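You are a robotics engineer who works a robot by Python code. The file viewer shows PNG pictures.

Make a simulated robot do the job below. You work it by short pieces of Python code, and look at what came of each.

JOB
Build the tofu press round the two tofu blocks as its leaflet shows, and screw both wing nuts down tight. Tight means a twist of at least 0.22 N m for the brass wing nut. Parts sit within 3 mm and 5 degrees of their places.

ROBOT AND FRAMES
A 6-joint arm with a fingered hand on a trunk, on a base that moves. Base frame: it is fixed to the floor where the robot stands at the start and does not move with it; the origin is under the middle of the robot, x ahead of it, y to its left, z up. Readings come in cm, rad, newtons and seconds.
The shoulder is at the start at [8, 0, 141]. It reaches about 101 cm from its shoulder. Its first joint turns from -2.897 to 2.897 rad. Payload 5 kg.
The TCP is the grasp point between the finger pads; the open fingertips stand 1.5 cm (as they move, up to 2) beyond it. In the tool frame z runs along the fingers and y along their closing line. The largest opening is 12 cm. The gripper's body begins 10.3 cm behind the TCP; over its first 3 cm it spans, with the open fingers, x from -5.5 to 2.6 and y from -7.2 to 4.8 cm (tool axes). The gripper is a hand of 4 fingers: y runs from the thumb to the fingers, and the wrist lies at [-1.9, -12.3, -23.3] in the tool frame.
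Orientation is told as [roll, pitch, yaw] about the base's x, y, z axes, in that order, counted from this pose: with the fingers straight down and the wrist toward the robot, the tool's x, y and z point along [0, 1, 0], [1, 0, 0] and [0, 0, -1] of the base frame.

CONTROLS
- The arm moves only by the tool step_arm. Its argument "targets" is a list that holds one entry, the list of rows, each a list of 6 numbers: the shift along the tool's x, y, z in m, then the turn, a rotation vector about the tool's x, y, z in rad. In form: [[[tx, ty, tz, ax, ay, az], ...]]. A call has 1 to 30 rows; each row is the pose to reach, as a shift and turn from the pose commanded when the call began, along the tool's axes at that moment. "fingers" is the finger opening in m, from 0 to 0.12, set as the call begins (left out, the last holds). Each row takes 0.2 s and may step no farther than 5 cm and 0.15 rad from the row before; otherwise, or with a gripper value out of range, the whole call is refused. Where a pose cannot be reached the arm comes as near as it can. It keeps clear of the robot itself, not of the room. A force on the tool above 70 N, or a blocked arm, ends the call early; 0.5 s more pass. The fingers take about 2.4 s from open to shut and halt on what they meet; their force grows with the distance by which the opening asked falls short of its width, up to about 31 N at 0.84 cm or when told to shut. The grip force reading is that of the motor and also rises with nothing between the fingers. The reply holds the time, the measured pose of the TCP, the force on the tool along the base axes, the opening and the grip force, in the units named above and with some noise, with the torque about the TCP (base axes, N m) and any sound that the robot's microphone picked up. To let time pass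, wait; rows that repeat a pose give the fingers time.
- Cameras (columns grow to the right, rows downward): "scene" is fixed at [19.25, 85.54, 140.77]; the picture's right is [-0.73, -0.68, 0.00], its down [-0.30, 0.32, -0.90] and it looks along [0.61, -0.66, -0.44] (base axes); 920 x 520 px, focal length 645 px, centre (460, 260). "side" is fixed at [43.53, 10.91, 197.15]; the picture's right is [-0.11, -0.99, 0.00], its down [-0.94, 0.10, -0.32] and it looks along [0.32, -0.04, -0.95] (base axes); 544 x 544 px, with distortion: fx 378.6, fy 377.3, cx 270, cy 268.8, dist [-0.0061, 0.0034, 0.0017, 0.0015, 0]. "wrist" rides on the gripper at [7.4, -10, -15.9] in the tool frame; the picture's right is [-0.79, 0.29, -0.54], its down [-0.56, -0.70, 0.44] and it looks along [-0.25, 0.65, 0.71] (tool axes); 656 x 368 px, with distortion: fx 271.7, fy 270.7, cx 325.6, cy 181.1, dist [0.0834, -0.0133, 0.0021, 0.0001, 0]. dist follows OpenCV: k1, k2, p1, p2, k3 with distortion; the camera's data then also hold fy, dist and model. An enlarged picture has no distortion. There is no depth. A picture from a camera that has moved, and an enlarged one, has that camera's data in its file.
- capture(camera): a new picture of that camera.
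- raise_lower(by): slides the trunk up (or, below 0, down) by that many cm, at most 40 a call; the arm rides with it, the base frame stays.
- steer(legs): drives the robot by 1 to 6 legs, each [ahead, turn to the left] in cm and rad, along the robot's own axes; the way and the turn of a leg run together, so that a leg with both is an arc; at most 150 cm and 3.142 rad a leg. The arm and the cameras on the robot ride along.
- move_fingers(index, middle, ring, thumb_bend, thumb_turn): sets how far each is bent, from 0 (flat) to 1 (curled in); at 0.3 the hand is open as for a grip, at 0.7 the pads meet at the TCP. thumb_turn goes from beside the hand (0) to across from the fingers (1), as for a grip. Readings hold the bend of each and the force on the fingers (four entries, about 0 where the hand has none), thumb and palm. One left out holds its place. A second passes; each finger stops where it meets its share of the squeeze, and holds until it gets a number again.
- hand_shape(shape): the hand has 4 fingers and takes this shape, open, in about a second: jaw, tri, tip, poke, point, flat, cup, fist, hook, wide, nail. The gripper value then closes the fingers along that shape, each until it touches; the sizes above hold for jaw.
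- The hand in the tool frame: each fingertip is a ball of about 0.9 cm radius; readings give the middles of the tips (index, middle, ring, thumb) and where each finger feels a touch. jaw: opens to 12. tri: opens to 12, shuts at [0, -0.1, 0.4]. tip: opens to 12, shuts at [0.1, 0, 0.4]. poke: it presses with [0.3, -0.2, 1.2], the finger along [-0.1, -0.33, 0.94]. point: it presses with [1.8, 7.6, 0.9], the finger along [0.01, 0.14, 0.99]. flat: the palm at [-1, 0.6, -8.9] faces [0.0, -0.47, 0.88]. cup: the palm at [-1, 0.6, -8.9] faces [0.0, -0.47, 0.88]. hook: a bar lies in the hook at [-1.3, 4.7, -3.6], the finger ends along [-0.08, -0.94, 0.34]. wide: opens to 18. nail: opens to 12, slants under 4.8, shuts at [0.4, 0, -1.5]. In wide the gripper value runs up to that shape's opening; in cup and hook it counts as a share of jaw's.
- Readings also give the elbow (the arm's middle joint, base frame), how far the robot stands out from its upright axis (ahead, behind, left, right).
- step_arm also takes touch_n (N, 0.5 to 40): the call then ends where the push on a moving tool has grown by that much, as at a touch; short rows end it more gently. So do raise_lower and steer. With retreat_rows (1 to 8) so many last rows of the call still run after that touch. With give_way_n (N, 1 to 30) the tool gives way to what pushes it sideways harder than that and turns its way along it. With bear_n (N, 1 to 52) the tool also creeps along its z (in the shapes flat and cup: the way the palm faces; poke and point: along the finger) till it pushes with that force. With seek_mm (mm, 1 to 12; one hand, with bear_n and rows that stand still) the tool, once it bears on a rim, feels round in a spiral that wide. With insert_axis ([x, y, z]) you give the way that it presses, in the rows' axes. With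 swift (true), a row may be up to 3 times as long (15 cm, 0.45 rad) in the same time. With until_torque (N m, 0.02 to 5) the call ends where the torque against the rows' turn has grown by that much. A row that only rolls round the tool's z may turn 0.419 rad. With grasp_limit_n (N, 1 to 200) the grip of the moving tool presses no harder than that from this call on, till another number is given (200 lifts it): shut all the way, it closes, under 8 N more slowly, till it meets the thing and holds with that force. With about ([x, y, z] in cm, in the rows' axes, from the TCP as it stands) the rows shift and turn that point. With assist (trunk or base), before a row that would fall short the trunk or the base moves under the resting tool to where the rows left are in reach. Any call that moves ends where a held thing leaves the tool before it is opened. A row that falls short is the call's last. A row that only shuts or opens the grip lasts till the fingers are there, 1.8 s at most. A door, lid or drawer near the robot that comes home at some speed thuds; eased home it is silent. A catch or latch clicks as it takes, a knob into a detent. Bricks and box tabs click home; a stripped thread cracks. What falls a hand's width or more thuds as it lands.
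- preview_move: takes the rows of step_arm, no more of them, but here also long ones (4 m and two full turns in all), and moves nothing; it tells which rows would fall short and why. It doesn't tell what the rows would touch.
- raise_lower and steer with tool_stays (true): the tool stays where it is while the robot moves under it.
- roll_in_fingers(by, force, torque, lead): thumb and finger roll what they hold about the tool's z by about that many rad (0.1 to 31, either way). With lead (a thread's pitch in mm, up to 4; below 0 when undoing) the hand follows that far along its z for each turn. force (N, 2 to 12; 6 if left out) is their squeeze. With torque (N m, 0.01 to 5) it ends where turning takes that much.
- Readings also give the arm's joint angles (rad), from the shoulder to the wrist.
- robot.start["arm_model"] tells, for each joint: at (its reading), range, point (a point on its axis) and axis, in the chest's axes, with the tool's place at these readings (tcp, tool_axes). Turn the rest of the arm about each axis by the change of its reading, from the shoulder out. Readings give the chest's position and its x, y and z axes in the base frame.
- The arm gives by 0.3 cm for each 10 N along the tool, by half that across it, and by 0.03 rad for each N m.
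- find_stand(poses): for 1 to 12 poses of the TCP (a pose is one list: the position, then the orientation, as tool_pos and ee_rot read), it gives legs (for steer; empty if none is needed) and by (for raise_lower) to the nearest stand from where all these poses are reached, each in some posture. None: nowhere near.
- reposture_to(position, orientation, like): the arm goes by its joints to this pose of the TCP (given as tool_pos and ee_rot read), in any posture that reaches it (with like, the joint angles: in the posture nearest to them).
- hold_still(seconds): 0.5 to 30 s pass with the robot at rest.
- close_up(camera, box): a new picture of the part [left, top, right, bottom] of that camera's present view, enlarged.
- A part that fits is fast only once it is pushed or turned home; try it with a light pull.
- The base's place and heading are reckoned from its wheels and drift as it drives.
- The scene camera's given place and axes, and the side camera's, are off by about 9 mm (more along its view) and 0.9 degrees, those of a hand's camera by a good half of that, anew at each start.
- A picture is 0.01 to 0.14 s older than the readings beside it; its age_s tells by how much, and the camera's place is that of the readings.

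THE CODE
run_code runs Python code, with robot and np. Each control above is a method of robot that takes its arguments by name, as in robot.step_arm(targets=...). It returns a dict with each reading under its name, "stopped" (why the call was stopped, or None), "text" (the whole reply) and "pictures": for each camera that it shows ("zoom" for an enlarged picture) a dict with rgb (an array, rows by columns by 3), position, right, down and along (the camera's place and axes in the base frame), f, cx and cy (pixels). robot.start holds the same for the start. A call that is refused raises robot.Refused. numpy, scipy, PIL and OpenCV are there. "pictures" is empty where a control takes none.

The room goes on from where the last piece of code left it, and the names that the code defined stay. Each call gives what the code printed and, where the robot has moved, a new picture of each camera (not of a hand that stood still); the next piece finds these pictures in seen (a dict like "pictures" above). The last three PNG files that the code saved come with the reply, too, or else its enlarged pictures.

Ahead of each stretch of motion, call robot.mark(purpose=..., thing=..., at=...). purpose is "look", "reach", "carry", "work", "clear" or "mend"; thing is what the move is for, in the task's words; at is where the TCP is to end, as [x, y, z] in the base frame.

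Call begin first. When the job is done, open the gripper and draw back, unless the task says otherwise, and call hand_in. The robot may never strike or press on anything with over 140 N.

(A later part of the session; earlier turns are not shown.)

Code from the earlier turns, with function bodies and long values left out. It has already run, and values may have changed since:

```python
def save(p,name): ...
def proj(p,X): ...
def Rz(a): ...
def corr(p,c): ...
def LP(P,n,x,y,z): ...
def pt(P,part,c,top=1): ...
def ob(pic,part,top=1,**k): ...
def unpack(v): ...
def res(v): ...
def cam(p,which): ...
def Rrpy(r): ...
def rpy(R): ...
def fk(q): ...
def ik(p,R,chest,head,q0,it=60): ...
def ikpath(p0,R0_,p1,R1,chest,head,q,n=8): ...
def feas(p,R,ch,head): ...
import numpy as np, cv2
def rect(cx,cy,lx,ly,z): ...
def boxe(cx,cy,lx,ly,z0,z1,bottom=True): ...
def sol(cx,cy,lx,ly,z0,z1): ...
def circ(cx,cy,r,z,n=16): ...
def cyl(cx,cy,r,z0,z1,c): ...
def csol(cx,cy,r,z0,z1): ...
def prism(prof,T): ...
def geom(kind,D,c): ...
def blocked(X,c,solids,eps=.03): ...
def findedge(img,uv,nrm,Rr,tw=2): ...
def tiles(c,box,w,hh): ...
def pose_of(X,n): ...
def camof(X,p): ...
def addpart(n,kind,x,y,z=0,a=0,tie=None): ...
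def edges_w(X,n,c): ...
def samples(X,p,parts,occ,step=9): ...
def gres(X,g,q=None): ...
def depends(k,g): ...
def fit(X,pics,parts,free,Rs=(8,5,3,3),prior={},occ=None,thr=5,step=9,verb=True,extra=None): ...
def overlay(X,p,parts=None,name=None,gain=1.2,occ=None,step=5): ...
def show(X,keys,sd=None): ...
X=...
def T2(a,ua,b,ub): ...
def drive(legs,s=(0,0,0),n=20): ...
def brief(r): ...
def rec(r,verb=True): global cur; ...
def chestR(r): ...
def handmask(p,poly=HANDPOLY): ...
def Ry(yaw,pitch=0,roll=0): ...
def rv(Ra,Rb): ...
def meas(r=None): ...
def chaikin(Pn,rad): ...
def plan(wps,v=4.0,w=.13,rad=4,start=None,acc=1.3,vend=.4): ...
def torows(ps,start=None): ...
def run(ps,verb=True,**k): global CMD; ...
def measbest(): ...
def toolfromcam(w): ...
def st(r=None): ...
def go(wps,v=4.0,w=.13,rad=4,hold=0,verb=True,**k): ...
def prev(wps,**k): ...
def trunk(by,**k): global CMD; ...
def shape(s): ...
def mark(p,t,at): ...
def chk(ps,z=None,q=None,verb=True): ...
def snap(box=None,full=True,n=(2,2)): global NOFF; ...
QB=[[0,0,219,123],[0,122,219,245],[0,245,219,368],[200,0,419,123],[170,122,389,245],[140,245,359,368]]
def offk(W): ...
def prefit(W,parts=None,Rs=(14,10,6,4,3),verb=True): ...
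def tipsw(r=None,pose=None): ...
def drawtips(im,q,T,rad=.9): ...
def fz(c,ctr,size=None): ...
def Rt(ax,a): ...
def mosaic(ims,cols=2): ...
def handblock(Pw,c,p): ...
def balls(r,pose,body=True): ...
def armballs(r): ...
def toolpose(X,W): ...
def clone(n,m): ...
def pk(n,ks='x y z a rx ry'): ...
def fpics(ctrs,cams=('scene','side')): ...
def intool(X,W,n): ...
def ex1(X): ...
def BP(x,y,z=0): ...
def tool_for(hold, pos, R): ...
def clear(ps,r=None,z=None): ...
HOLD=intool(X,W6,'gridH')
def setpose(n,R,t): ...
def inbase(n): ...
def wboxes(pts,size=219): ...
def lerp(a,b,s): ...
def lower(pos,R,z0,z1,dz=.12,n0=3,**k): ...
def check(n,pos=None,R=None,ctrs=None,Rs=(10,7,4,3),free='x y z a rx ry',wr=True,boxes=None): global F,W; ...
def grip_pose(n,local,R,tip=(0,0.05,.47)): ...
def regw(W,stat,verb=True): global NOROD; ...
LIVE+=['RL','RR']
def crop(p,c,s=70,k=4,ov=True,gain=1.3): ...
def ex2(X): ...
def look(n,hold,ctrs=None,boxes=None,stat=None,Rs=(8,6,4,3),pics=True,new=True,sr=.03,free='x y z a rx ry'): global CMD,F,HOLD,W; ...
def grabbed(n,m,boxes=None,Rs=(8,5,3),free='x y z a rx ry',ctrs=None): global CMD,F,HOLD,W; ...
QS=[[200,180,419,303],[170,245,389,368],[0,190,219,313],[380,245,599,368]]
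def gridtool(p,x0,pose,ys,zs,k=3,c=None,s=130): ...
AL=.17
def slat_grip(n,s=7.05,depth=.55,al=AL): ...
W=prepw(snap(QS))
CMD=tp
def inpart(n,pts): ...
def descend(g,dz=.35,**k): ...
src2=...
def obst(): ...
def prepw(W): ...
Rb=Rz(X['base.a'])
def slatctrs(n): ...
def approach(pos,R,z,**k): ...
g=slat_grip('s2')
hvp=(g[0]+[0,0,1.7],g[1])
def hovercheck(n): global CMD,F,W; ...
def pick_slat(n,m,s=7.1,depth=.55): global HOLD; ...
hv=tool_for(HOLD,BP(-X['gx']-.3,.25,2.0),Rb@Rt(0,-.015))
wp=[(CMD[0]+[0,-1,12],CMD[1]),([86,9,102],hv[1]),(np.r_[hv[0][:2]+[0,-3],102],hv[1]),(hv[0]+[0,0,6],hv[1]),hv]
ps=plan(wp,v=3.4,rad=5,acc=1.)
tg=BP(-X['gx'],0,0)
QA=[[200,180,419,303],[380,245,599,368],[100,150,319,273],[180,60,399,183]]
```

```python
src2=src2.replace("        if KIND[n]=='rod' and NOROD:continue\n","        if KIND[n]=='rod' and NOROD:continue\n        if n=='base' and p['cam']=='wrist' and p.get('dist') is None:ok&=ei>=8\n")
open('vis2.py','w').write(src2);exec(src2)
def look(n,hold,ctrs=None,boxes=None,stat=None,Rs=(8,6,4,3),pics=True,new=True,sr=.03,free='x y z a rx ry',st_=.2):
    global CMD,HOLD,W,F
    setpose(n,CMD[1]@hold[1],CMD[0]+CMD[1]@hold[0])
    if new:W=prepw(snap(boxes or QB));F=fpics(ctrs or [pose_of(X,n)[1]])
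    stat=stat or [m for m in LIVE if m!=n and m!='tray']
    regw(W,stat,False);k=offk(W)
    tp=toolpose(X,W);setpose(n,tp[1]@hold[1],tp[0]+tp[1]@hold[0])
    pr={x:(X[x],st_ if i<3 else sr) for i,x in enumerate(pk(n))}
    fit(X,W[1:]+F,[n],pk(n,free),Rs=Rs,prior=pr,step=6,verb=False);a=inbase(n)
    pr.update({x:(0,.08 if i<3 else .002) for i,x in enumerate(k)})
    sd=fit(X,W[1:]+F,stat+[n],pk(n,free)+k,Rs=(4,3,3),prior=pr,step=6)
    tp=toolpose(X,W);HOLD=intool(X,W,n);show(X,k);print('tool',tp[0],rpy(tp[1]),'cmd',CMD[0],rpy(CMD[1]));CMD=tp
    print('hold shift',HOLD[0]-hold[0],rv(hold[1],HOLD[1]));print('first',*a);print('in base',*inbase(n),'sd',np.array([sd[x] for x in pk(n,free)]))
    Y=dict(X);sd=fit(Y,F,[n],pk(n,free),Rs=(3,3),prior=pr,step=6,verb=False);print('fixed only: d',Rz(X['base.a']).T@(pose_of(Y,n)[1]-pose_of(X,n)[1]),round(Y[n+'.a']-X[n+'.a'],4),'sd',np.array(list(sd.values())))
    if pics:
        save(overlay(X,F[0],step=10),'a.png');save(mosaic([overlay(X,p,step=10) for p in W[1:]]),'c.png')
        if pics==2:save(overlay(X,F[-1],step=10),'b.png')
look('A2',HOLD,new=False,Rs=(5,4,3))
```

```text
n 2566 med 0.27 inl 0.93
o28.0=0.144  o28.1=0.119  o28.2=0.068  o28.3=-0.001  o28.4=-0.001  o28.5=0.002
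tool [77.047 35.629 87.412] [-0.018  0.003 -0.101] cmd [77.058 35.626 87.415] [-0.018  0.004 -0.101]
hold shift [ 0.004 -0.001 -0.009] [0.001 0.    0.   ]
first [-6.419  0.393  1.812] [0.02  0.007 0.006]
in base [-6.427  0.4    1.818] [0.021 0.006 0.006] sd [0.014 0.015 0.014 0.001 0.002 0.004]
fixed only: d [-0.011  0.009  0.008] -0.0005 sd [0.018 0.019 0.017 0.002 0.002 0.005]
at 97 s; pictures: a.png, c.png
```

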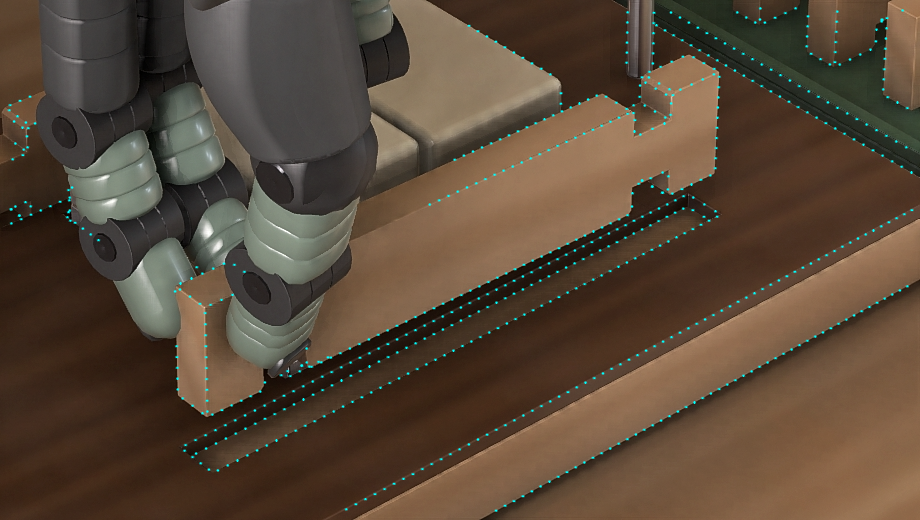

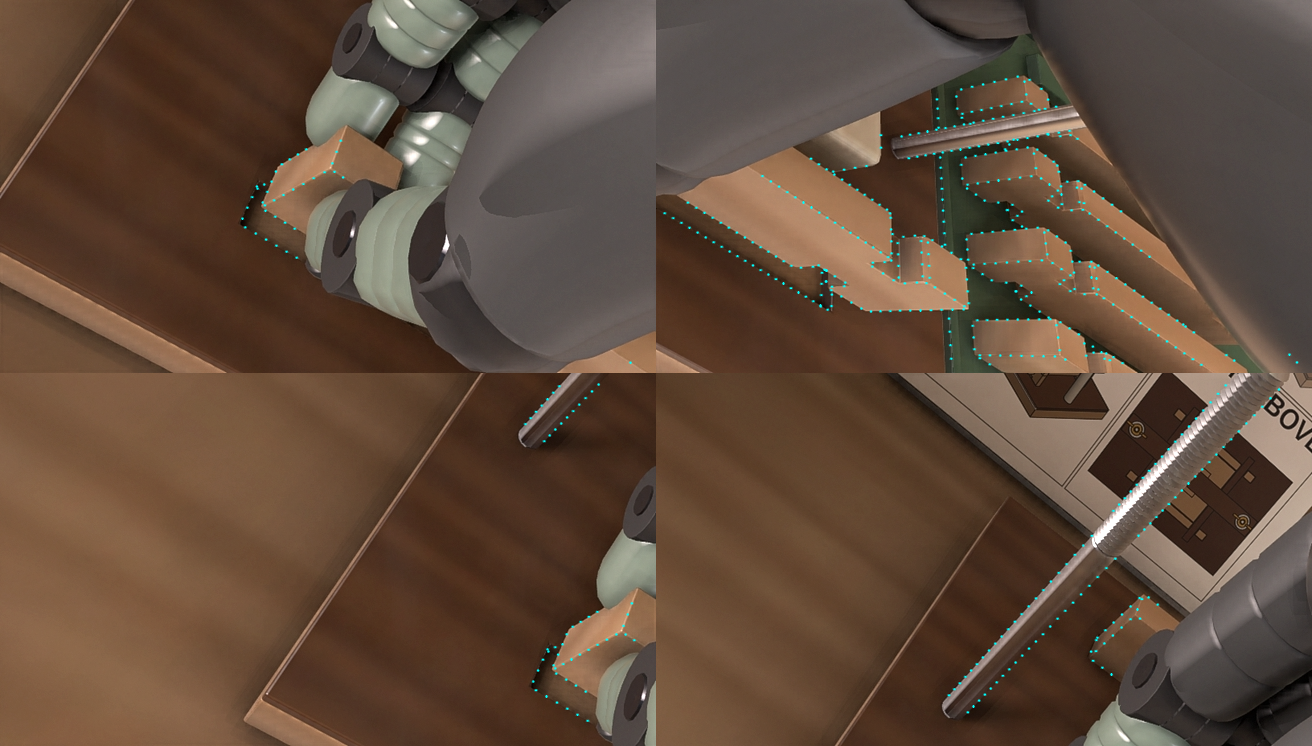

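```python
def err_ends(n,tgt,R):
    Rn,tn=pose_of(X,n);return [(R.T@(tn+Rn@[0,s,0]-np.array(tgt))-[0,s,0]).round(3) for s in(7,-7)]
approach(tg,Rb,.3)
look('A2',HOLD,boxes=QA,ctrs=[BP(-X['gx'],0,2)],Rs=(6,4,3),pics=False)
E=err_ends('A2',tg,Rb);print(E)
if max(abs(e[0]) for e in E)<.13 and abs(E[0][1])<.13:
    r=lower(tg,Rb,.2,-.75,dz=.1,n0=2,touch_n=3)
    look('A2',HOLD,boxes=QA,ctrs=[BP(-X['gx'],0,2)],Rs=(8,5,4,3),pics=2);print(err_ends('A2',tg,Rb))
```

```text
stop None t 98.1 pos [77.29, 35.11, 85.68] rot [-0.038, -0.005, -0.105] F [0.4, 0.8, -0.4] M [0.05, -0.03, 0.04] w 0.76 grip 20.0 [9.3, 9.0, 0.0, 0.0, 18.6, 0.0] 
  tips [[1.17, 1.28, 0.3], [-1.12, 1.3, 0.47], [-3.39, -0.51, -7.82], [0.12, -1.15, 0.32]] q [-0.801, -0.014, 0.0, 1.812, -0.487, -1.363, 0.789] trunk 145.95 ['touch: [[1.16, 0.69, 0.4], [-1.12, 0.67, 0.52], -, [0.07, -0.49, 0.34]]', "joints allow a turn about the tool's z of: [1.222, -2.618]"]
n 2289 med 0.28 inl 0.92
o29.0=0.060  o29.1=0.127  o29.2=0.016  o29.3=0.000  o29.4=0.000  o29.5=-0.001
tool [77.321 35.278 85.679] [-0.04  -0.003 -0.108] cmd [77.358 35.253 85.745] [-0.039 -0.003 -0.107]
hold shift [ 0.013 -0.108  0.006] [-0.002 -0.002 -0.016]
first [-6.258  0.029  0.235] [-0.003 -0.002 -0.017]
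in base [-6.261  0.032  0.237] [-0.003 -0.003 -0.017] sd [0.014 0.016 0.016 0.001 0.002 0.004]
fixed only: d [ 0.001 -0.002 -0.004] 0.0005 sd [0.018 0.02  0.019 0.002 0.002 0.005]
[array([-0.035,  0.031,  0.214]), array([-0.271,  0.033,  0.26 ])]
at 98 s; pictures: scene, wrist, side, 357_zoom.png, 358_zoom.png, 359_zoom.png
```

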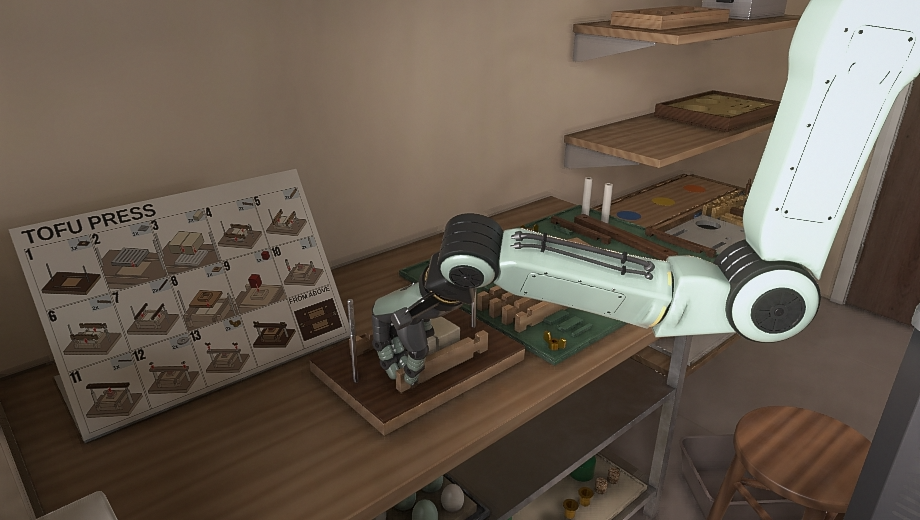

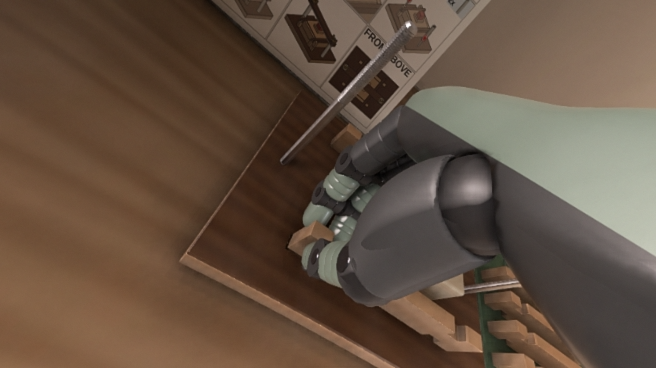

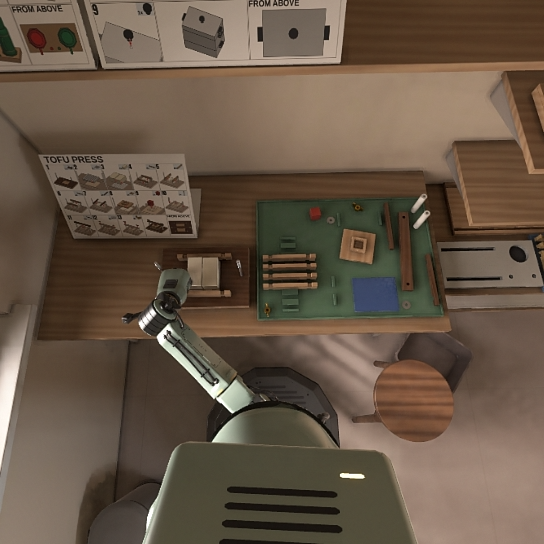

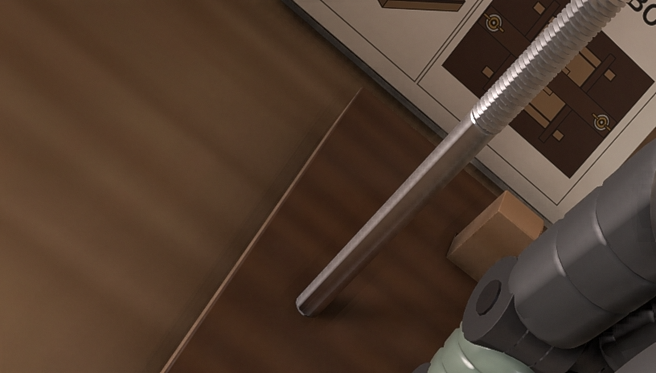

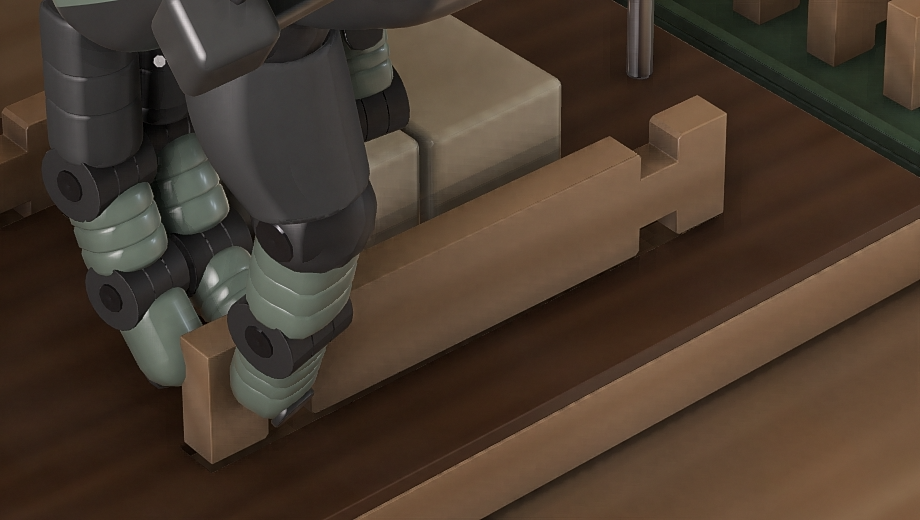

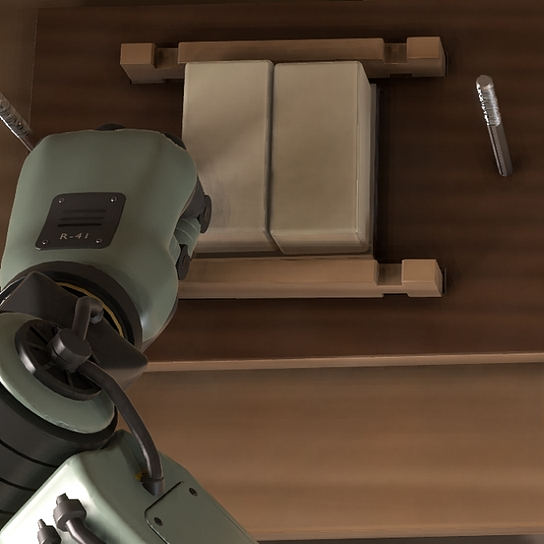

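```python
def nudge(pos,R,z,n=3):
    a=tool_for(HOLD,np.array(pos)+[0,0,z],R);return run([lerp(CMD,a,s) for s in np.linspace(0,1,n+1)[1:]],verb=False)
nudge(tg,Rb,.15)
look('A2',HOLD,boxes=QA,ctrs=[BP(-X['gx'],0,2)],Rs=(6,4,3),pics=False)
E=err_ends('A2',tg,Rb);print(E)
if max(abs(e[0]) for e in E)<.1 and abs(E[0][1])<.1:
    r=lower(tg,Rb,.05,-.75,dz=.1,n0=1,touch_n=3)
    look('A2',HOLD,boxes=QA,ctrs=[BP(-X['gx'],0,2)],Rs=(8,5,4,3),pics=2);print(err_ends('A2',tg,Rb))
```

```text
n 2304 med 0.3 inl 0.92
o30.0=0.069  o30.1=0.030  o30.2=0.004  o30.3=-0.004  o30.4=-0.002  o30.5=-0.004
tool [77.317 35.169 85.743] [-0.038  0.001 -0.096] cmd [77.357 35.234 85.616] [-0.037 -0.001 -0.091]
hold shift [-0.028  0.032  0.05 ] [-0.003 -0.001 -0.002]
first [-6.145 -0.111  0.229] [-0.005  0.003 -0.007]
in base [-6.151 -0.101  0.236] [-0.004  0.001 -0.007] sd [0.014 0.017 0.016 0.001 0.002 0.004]
fixed only: d [ 0.012  0.002 -0.013] 0.0008 sd [0.018 0.02  0.019 0.002 0.002 0.005]
[array([ 0.005, -0.102,  0.207]), array([-0.091, -0.101,  0.265])]
at 99 s; pictures: scene, wrist, side, 366_zoom.png, 367_zoom.png, 368_zoom.png
```

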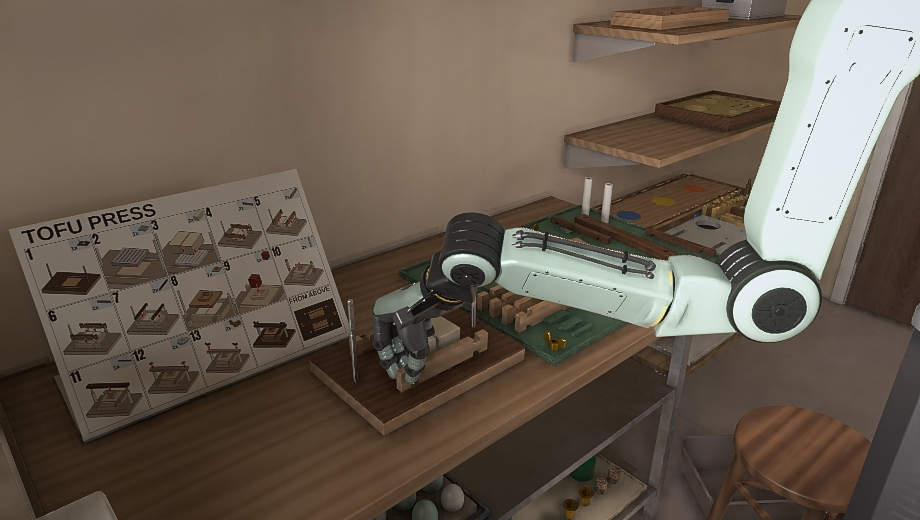

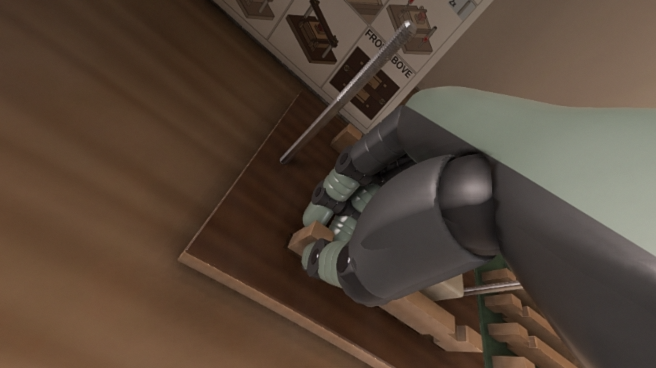

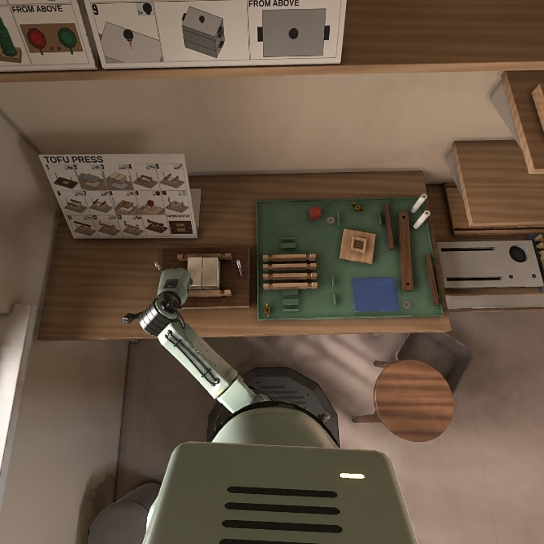

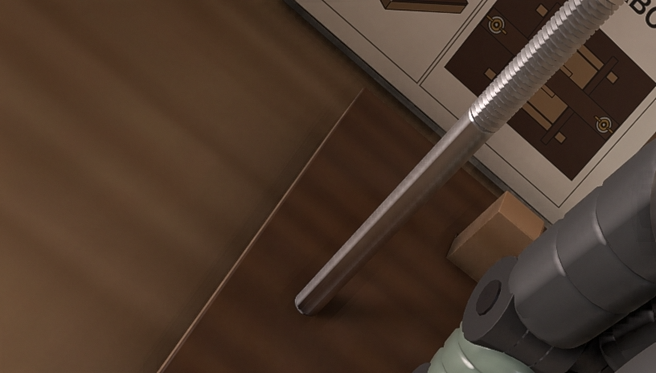

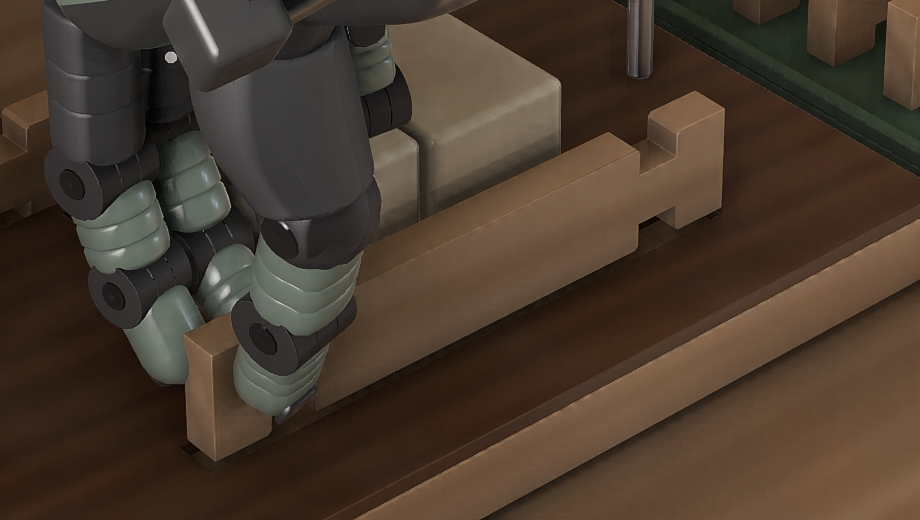

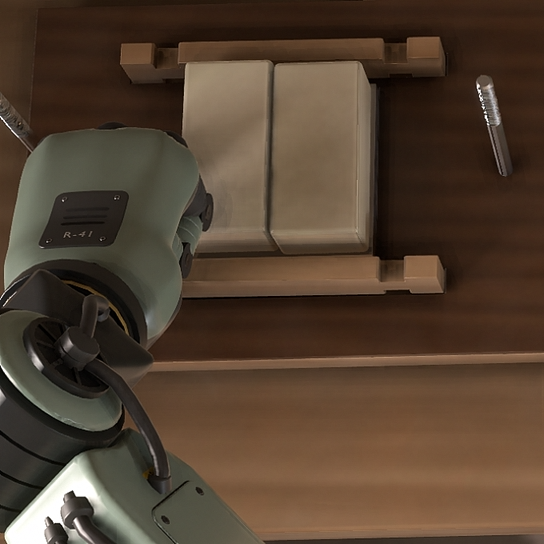

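```python
def insert(n,tgt,z1,dz=.1,touch=3,rot=0.,**k):
    """translate (and turn by the share rot) to the target line, then go down"""
    Rn=CMD[1]@HOLD[1];tn=CMD[0]+CMD[1]@HOLD[0]
    R=lerp((tn,Rn),(tn,Rz(X['base.a']) if 'R' not in k else k.pop('R')),rot)[1];z0=tn[2]-tgt[2]
    return lower(tgt,R,z0-dz*.5,z1,dz=dz,n0=2,touch_n=touch,**k)
r=insert('A2',tg,-.75)
look('A2',HOLD,boxes=QA,ctrs=[BP(-X['gx'],0,2)],Rs=(8,5,4,3),pics=2);print(err_ends('A2',tg,Rb))
```

```text
stop stopped in row 6: the force on the tool changed by as much as was asked; the commanded pose now lies on the row's line, as far along as the tool got t 100.5 pos [77.45, 35.27, 85.64] rot [-0.03, 0.003, -0.091] F [1.2, 0.6, 1.4] M [0.06, -0.02, 0.02] w 0.77 grip 20.2 [9.7, 9.2, 0.0, 0.1, 19.1, 0.0] 
  tips [[1.17, 1.28, 0.3], [-1.12, 1.3, 0.47], [-3.39, -0.51, -7.82], [0.12, -1.15, 0.32]] q [-0.791, -0.012, 0.0, 1.808, -0.468, -1.349, 0.77] trunk 145.95 ['touch: [[1.21, 0.69, 0.32], [-1.09, 0.58, 0.5], -, [0.06, -0.48, 0.31]]', "joints allow a turn about the tool's z of: [1.222, -2.618]", "stopped in row 6: the force on the tool changed by as much as was asked; the commanded pose now lies on the row's line, as far along as the tool got"]
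n 2287 med 0.29 inl 0.91
o31.0=-0.017  o31.1=-0.015  o31.2=-0.001  o31.3=-0.001  o31.4=0.001  o31.5=-0.002
tool [77.408 35.328 85.544] [-0.032  0.003 -0.092] cmd [77.426 35.344 85.545] [-0.031  0.002 -0.091]
hold shift [ 0.047 -0.01   0.041] [0.014 0.002 0.004]
first [-6.076  0.133 -0.033] [0.016 0.005 0.001]
in base [-6.062  0.126 -0.044] [0.015 0.005 0.001] sd [0.014 0.015 0.015 0.001 0.002 0.004]
fixed only: d [ 0.008 -0.005 -0.01 ] 0.0003 sd [0.018 0.018 0.018 0.002 0.002 0.005]
[array([0.042, 0.126, 0.062]), array([ 0.048,  0.127, -0.151])]
at 100 s; pictures: scene, wrist, side, a.png, c.png, b.png
```

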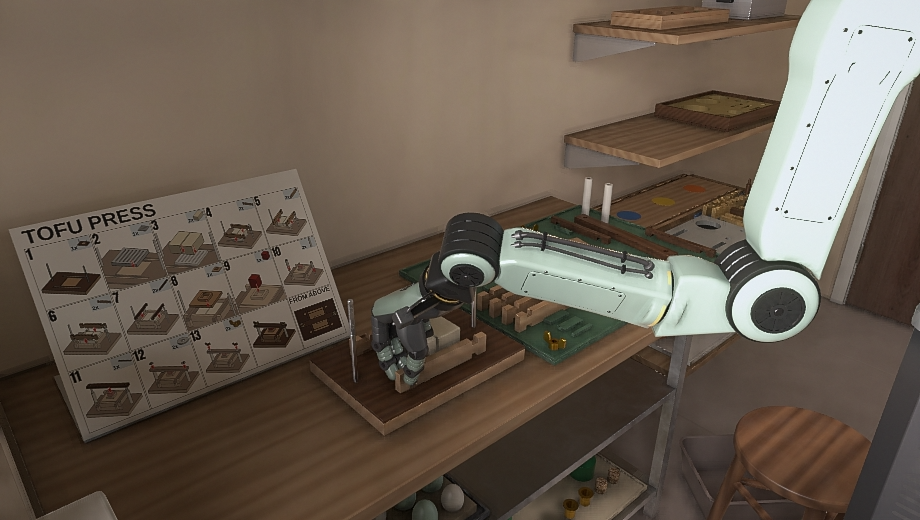

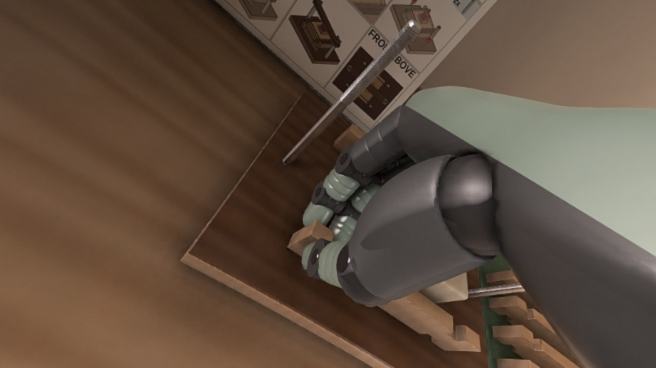

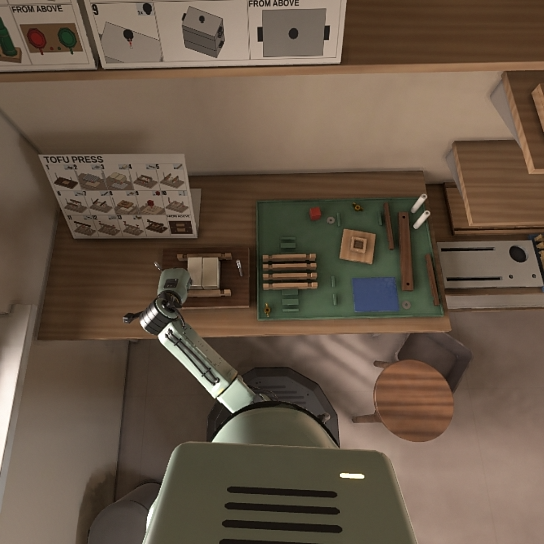

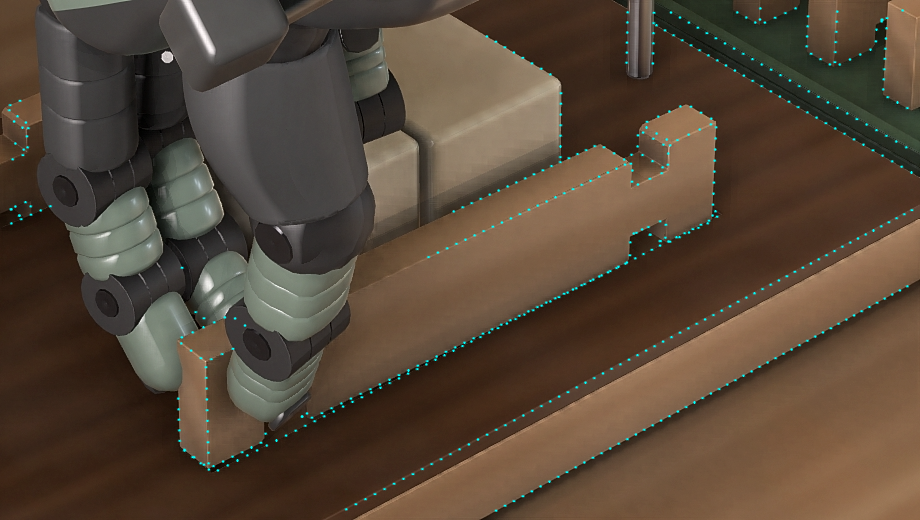

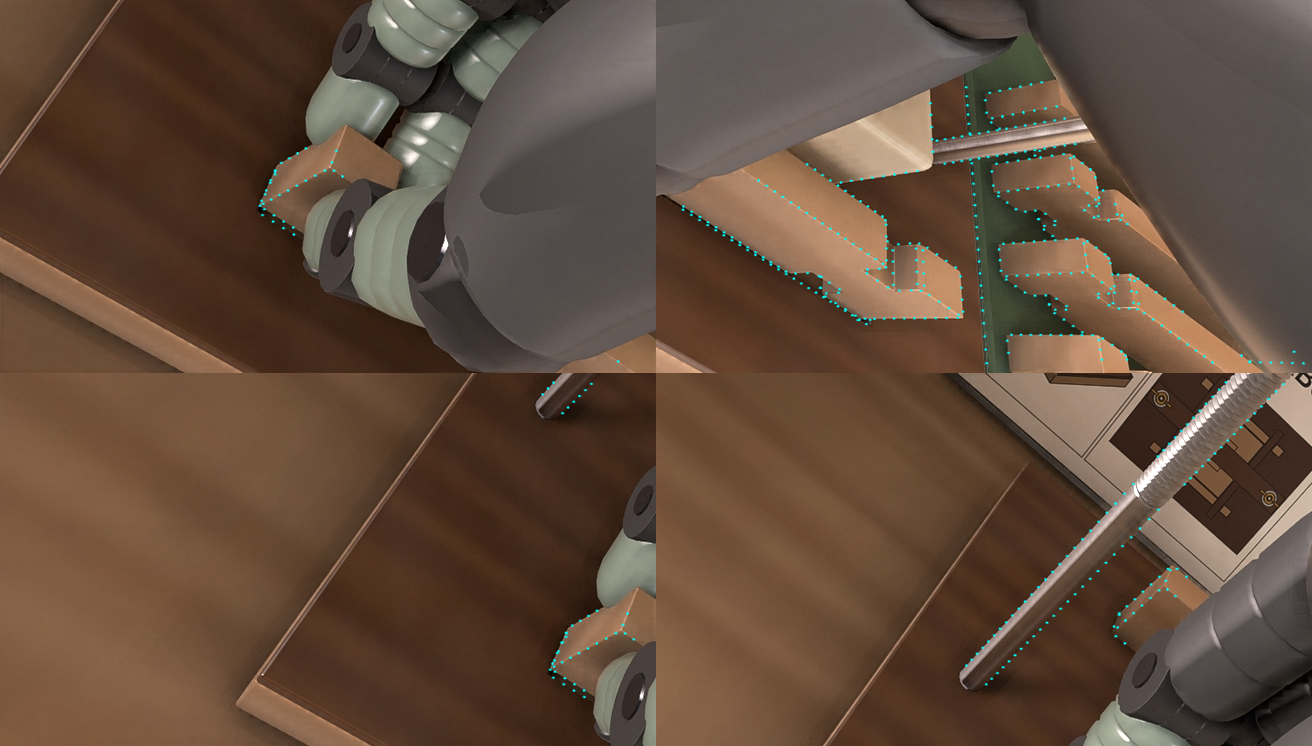

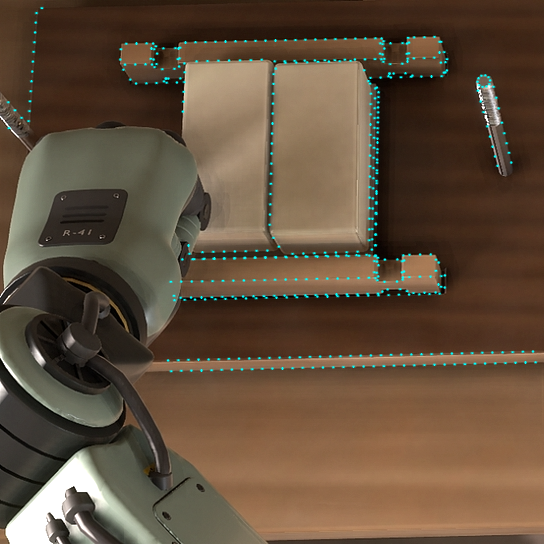

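```python
p0,R_=CMD
ps=[(p0+Rb@np.array(d),R_) for d in[(-.01,-.06,0),(-.02,-.12,-.02),(-.03,-.16,-.08)]+[(-.03,-.15,-z) for z in np.arange(.18,.8,.1)]]
r=run(ps,touch_n=4)
look('A2',HOLD,boxes=QA,ctrs=[BP(-X['gx'],0,2)],Rs=(8,5,4,3),pics=1);print(err_ends('A2',tg,Rb))
```

```text
stop stopped in row 10: the force on the tool changed by as much as was asked; the commanded pose now lies on the row's line, as far along as the tool got t 103.1 pos [77.42, 35.08, 85.11] rot [-0.032, 0.003, -0.091] F [0.8, 0.1, -0.5] M [0.01, 0.01, -0.04] w 0.76 grip 19.9 [9.7, 9.6, 0.0, 0.0, 19.3, 0.0] 
  tips [[1.17, 1.28, 0.3], [-1.12, 1.3, 0.47], [-3.39, -0.51, -7.82], [0.12, -1.15, 0.32]] q [-0.789, -0.017, 0.0, 1.799, -0.469, -1.337, 0.773] trunk 145.95 ['touch: [[1.16, 0.71, 0.38], [-1.11, 0.62, 0.52], -, [0.08, -0.55, 0.31]]', "joints allow a turn about the tool's z of: [1.222, -2.793]", "stopped in row 10: the force on the tool changed by as much as was asked; the commanded pose now lies on the row's line, as far along as the tool got"]
n 2044 med 0.27 inl 0.93
o32.0=-0.058  o32.1=0.061  o32.2=0.008  o32.3=-0.001  o32.4=0.001  o32.5=-0.002
tool [77.356 35.178 85.051] [-0.033  0.003 -0.092] cmd [77.414 35.117 85.044] [-0.032  0.002 -0.091]
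hold shift [-0.014 -0.044 -0.128] [-0.011 -0.001 -0.002]
first [-6.142 -0.042 -0.4  ] [ 0.003  0.004 -0.002]
in base [-6.142 -0.041 -0.402] [ 0.003  0.004 -0.002] sd [0.023 0.02  0.02  0.001 0.002 0.006]
fixed only: d [ 0.001 -0.003 -0.006] 0.0001 sd [0.031 0.024 0.024 0.002 0.002 0.009]
[array([-0.023, -0.041, -0.381]), array([-0.046, -0.041, -0.423])]
at 103 s; pictures: scene, wrist, side, a.png, c.png
```

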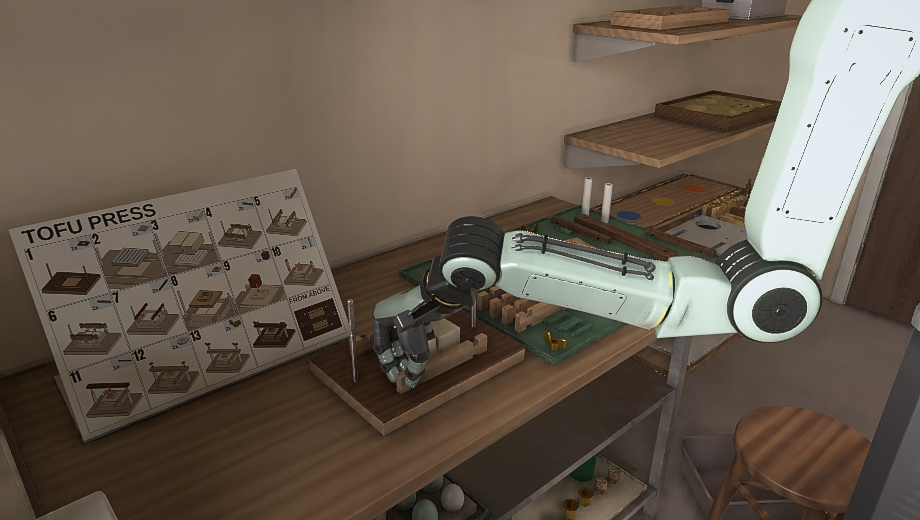

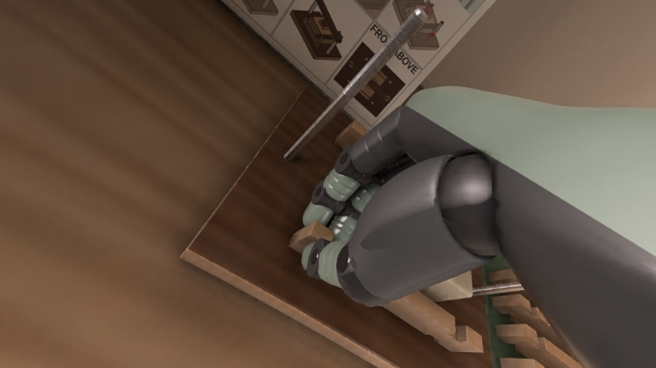

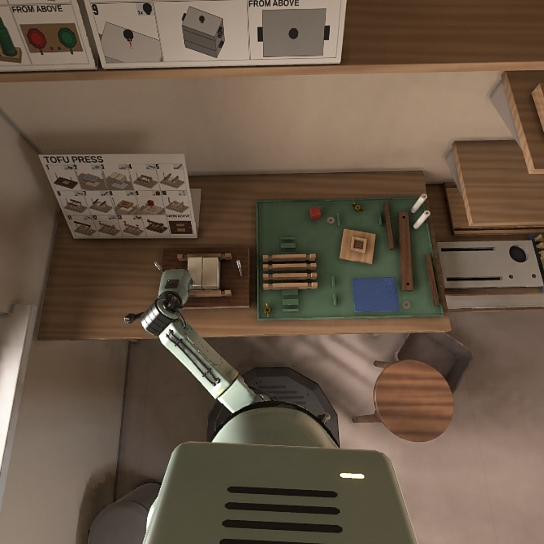

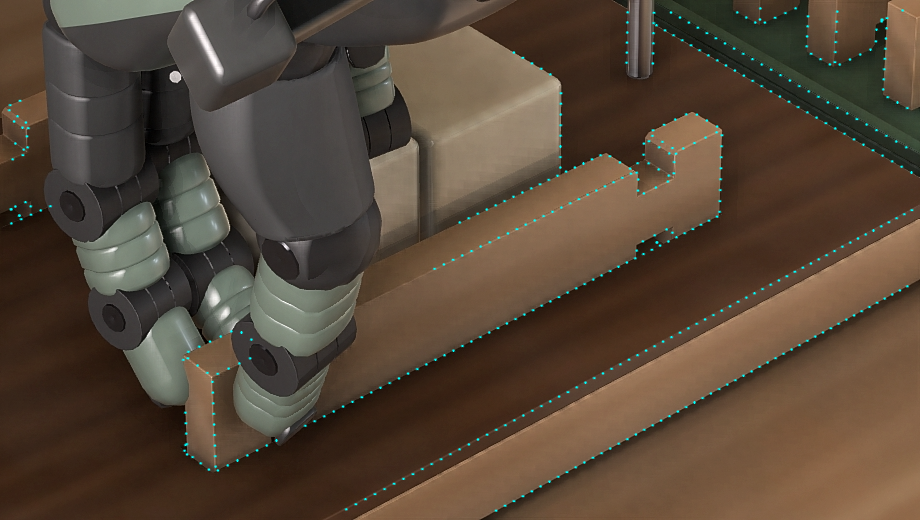

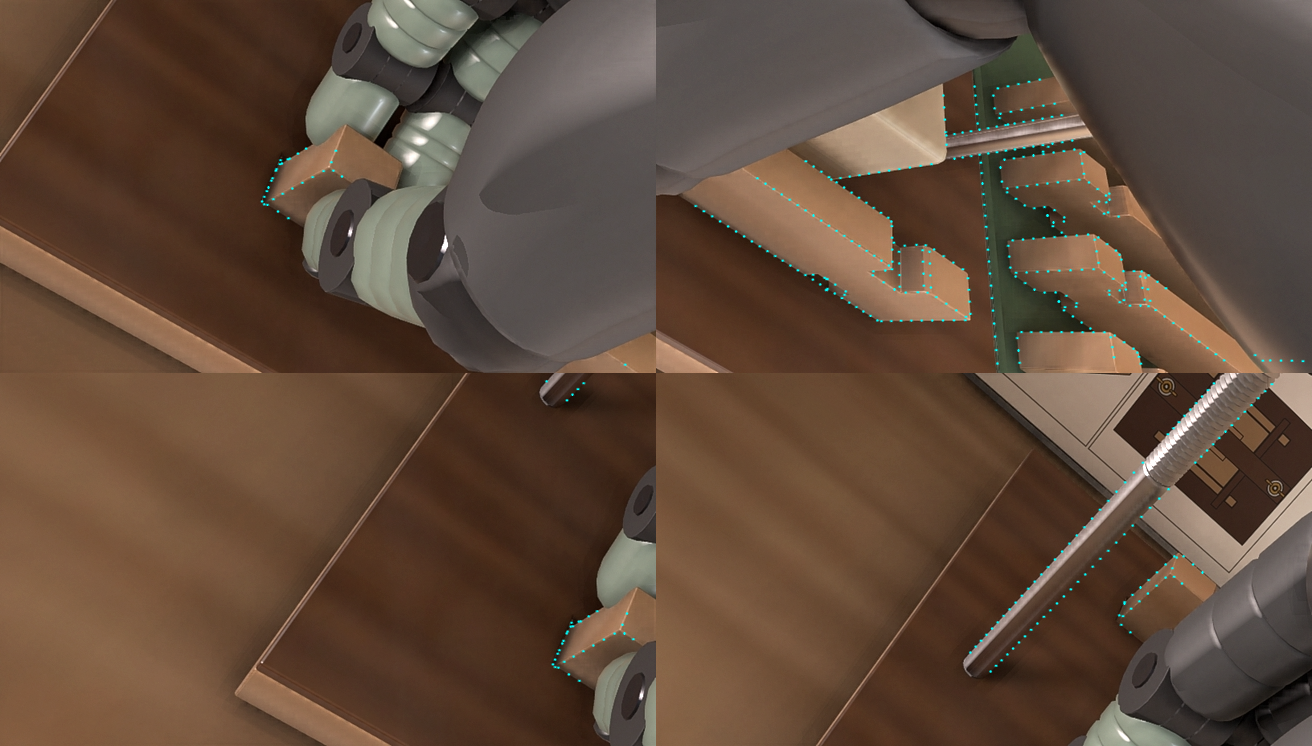

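```python
def slat_grip(n,s=7.05,depth=.55,al=AL,lean=0):
    Rn,tn=pose_of(X,n);R=Ry(X[n+'.a'])@Rt(1,-lean)@Rt(0,al)
    return (tn+Rz(X[n+'.a'])@np.array([-1.6,s,X['sH']-depth])-R@np.array([-.04,-1.65,.35]),R)
def clearheld(ps,pts,r=.7):
    O=obst();out={}
    for p,R in ps:
        c=(np.array(pts)@HOLD[1].T+HOLD[0])@R.T+p
        for n,o in O.items():
            d=np.linalg.norm(c[:,None]-np.array([x[0] for x in o])[None],axis=2).min()-r-o[0][1]
            if d<out.get(n,6):out[n]=round(float(d),1)
    print('held clear',out)
SLP=[(0,y,z) for y in np.linspace(-8,8,17) for z in(.5,2.6)]
def fine(ps,k=3):
    out=[];a=CMD
    for b in ps: out+=[lerp(a,b,s) for s in np.linspace(0,1,k+1)[1:]];a=b
    return out
mark('clear','wall slat',CMD[0]+[0,0,4])
run([CMD],fingers=.016,verb=False)
g=slat_grip('s3',7.15,.5,lean=.07);hvp=(g[0]+[0,0,1.7],g[1])
wp=[(CMD[0]+[0,0,5],CMD[1]),(CMD[0]+[-1,-5,15],CMD[1]),([85,10,101.5],g[1]),(g[0]+[0,0,8],g[1]),hvp]
ps=plan(wp,rad=5);e,_=chk(ps);clear(fine(ps));clear([g])
mark('reach','wall slat',g[0])
run(ps)
check('T1',wr=False,Rs=(5,3,3),free='x y a');check('A2',BP(-X['gx'],0,-.4),Rb,wr=False,Rs=(5,3,3))
hovercheck('s3')
```

```text
rows 17 maxerr 0.01 qmin [-0.79 -0.02  1.7  -0.47 -1.8  -0.02] qmax [-0.01  0.18  2.24 -0.07 -1.34  0.76] maxdq 0.12 elbow low [ 39.  14. 105.] elbow end [ 45.  11. 106.]
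clear {'RL': (1.9, 9), 'RR': (2.8, 10)}
clear {'RR': (2.8, 58)}
stop None t 108.4 pos [87.03, 7.14, 85.39] rot [-0.071, 0.167, -0.105] F [0.2, -2.0, 0.1] M [-0.01, 0.02, -0.02] w 1.6 grip 0.0 [0.0, 0.0, 0.0, 0.1, 0.0, 0.0] 
  tips [[1.18, 1.69, 0.47], [-1.09, 1.67, 0.5], [-3.26, -0.97, -6.53], [0.15, -1.84, 0.3]] q [-0.014, 0.117, 0.0, 1.7, -0.066, -1.339, -0.012] trunk 145.95 ["joints allow a turn about the tool's z of: [1.92, -2.269]"]
n 180 med 0.28 inl 1.0
T1 in base [0.154 2.322 0.961] [0. 0. 0.] sd [0.017 0.01  0.003]
n 478 med 0.3 inl 0.94
A2 in base [-6.098 -0.055 -0.415] [ 0.001 -0.015 -0.002] sd [0.021 0.016 0.015 0.002 0.002 0.007]
n 1371 med 0.29 inl 0.95
o33.0=-0.049  o33.1=-0.031  o33.2=0.117  o33.3=-0.000  o33.4=0.000  o33.5=-0.000
n 519 med 0.26 inl 0.97
slat moved [-0.001 -0.002  0.   ] -8.941332227324628e-05
tool [86.892  7.127 85.421] [-0.071  0.168 -0.105] cmd [86.776  7.169 85.393] [-0.071  0.17  -0.107]
[[ 1.79   8.295  3.611]
 [ 1.771  6.029  3.745]
 [ 0.35   4.378 11.252]
 [-1.659  7.312  4.441]]
at 108 s; pictures: scene, wrist, side, a.png, b.png
```

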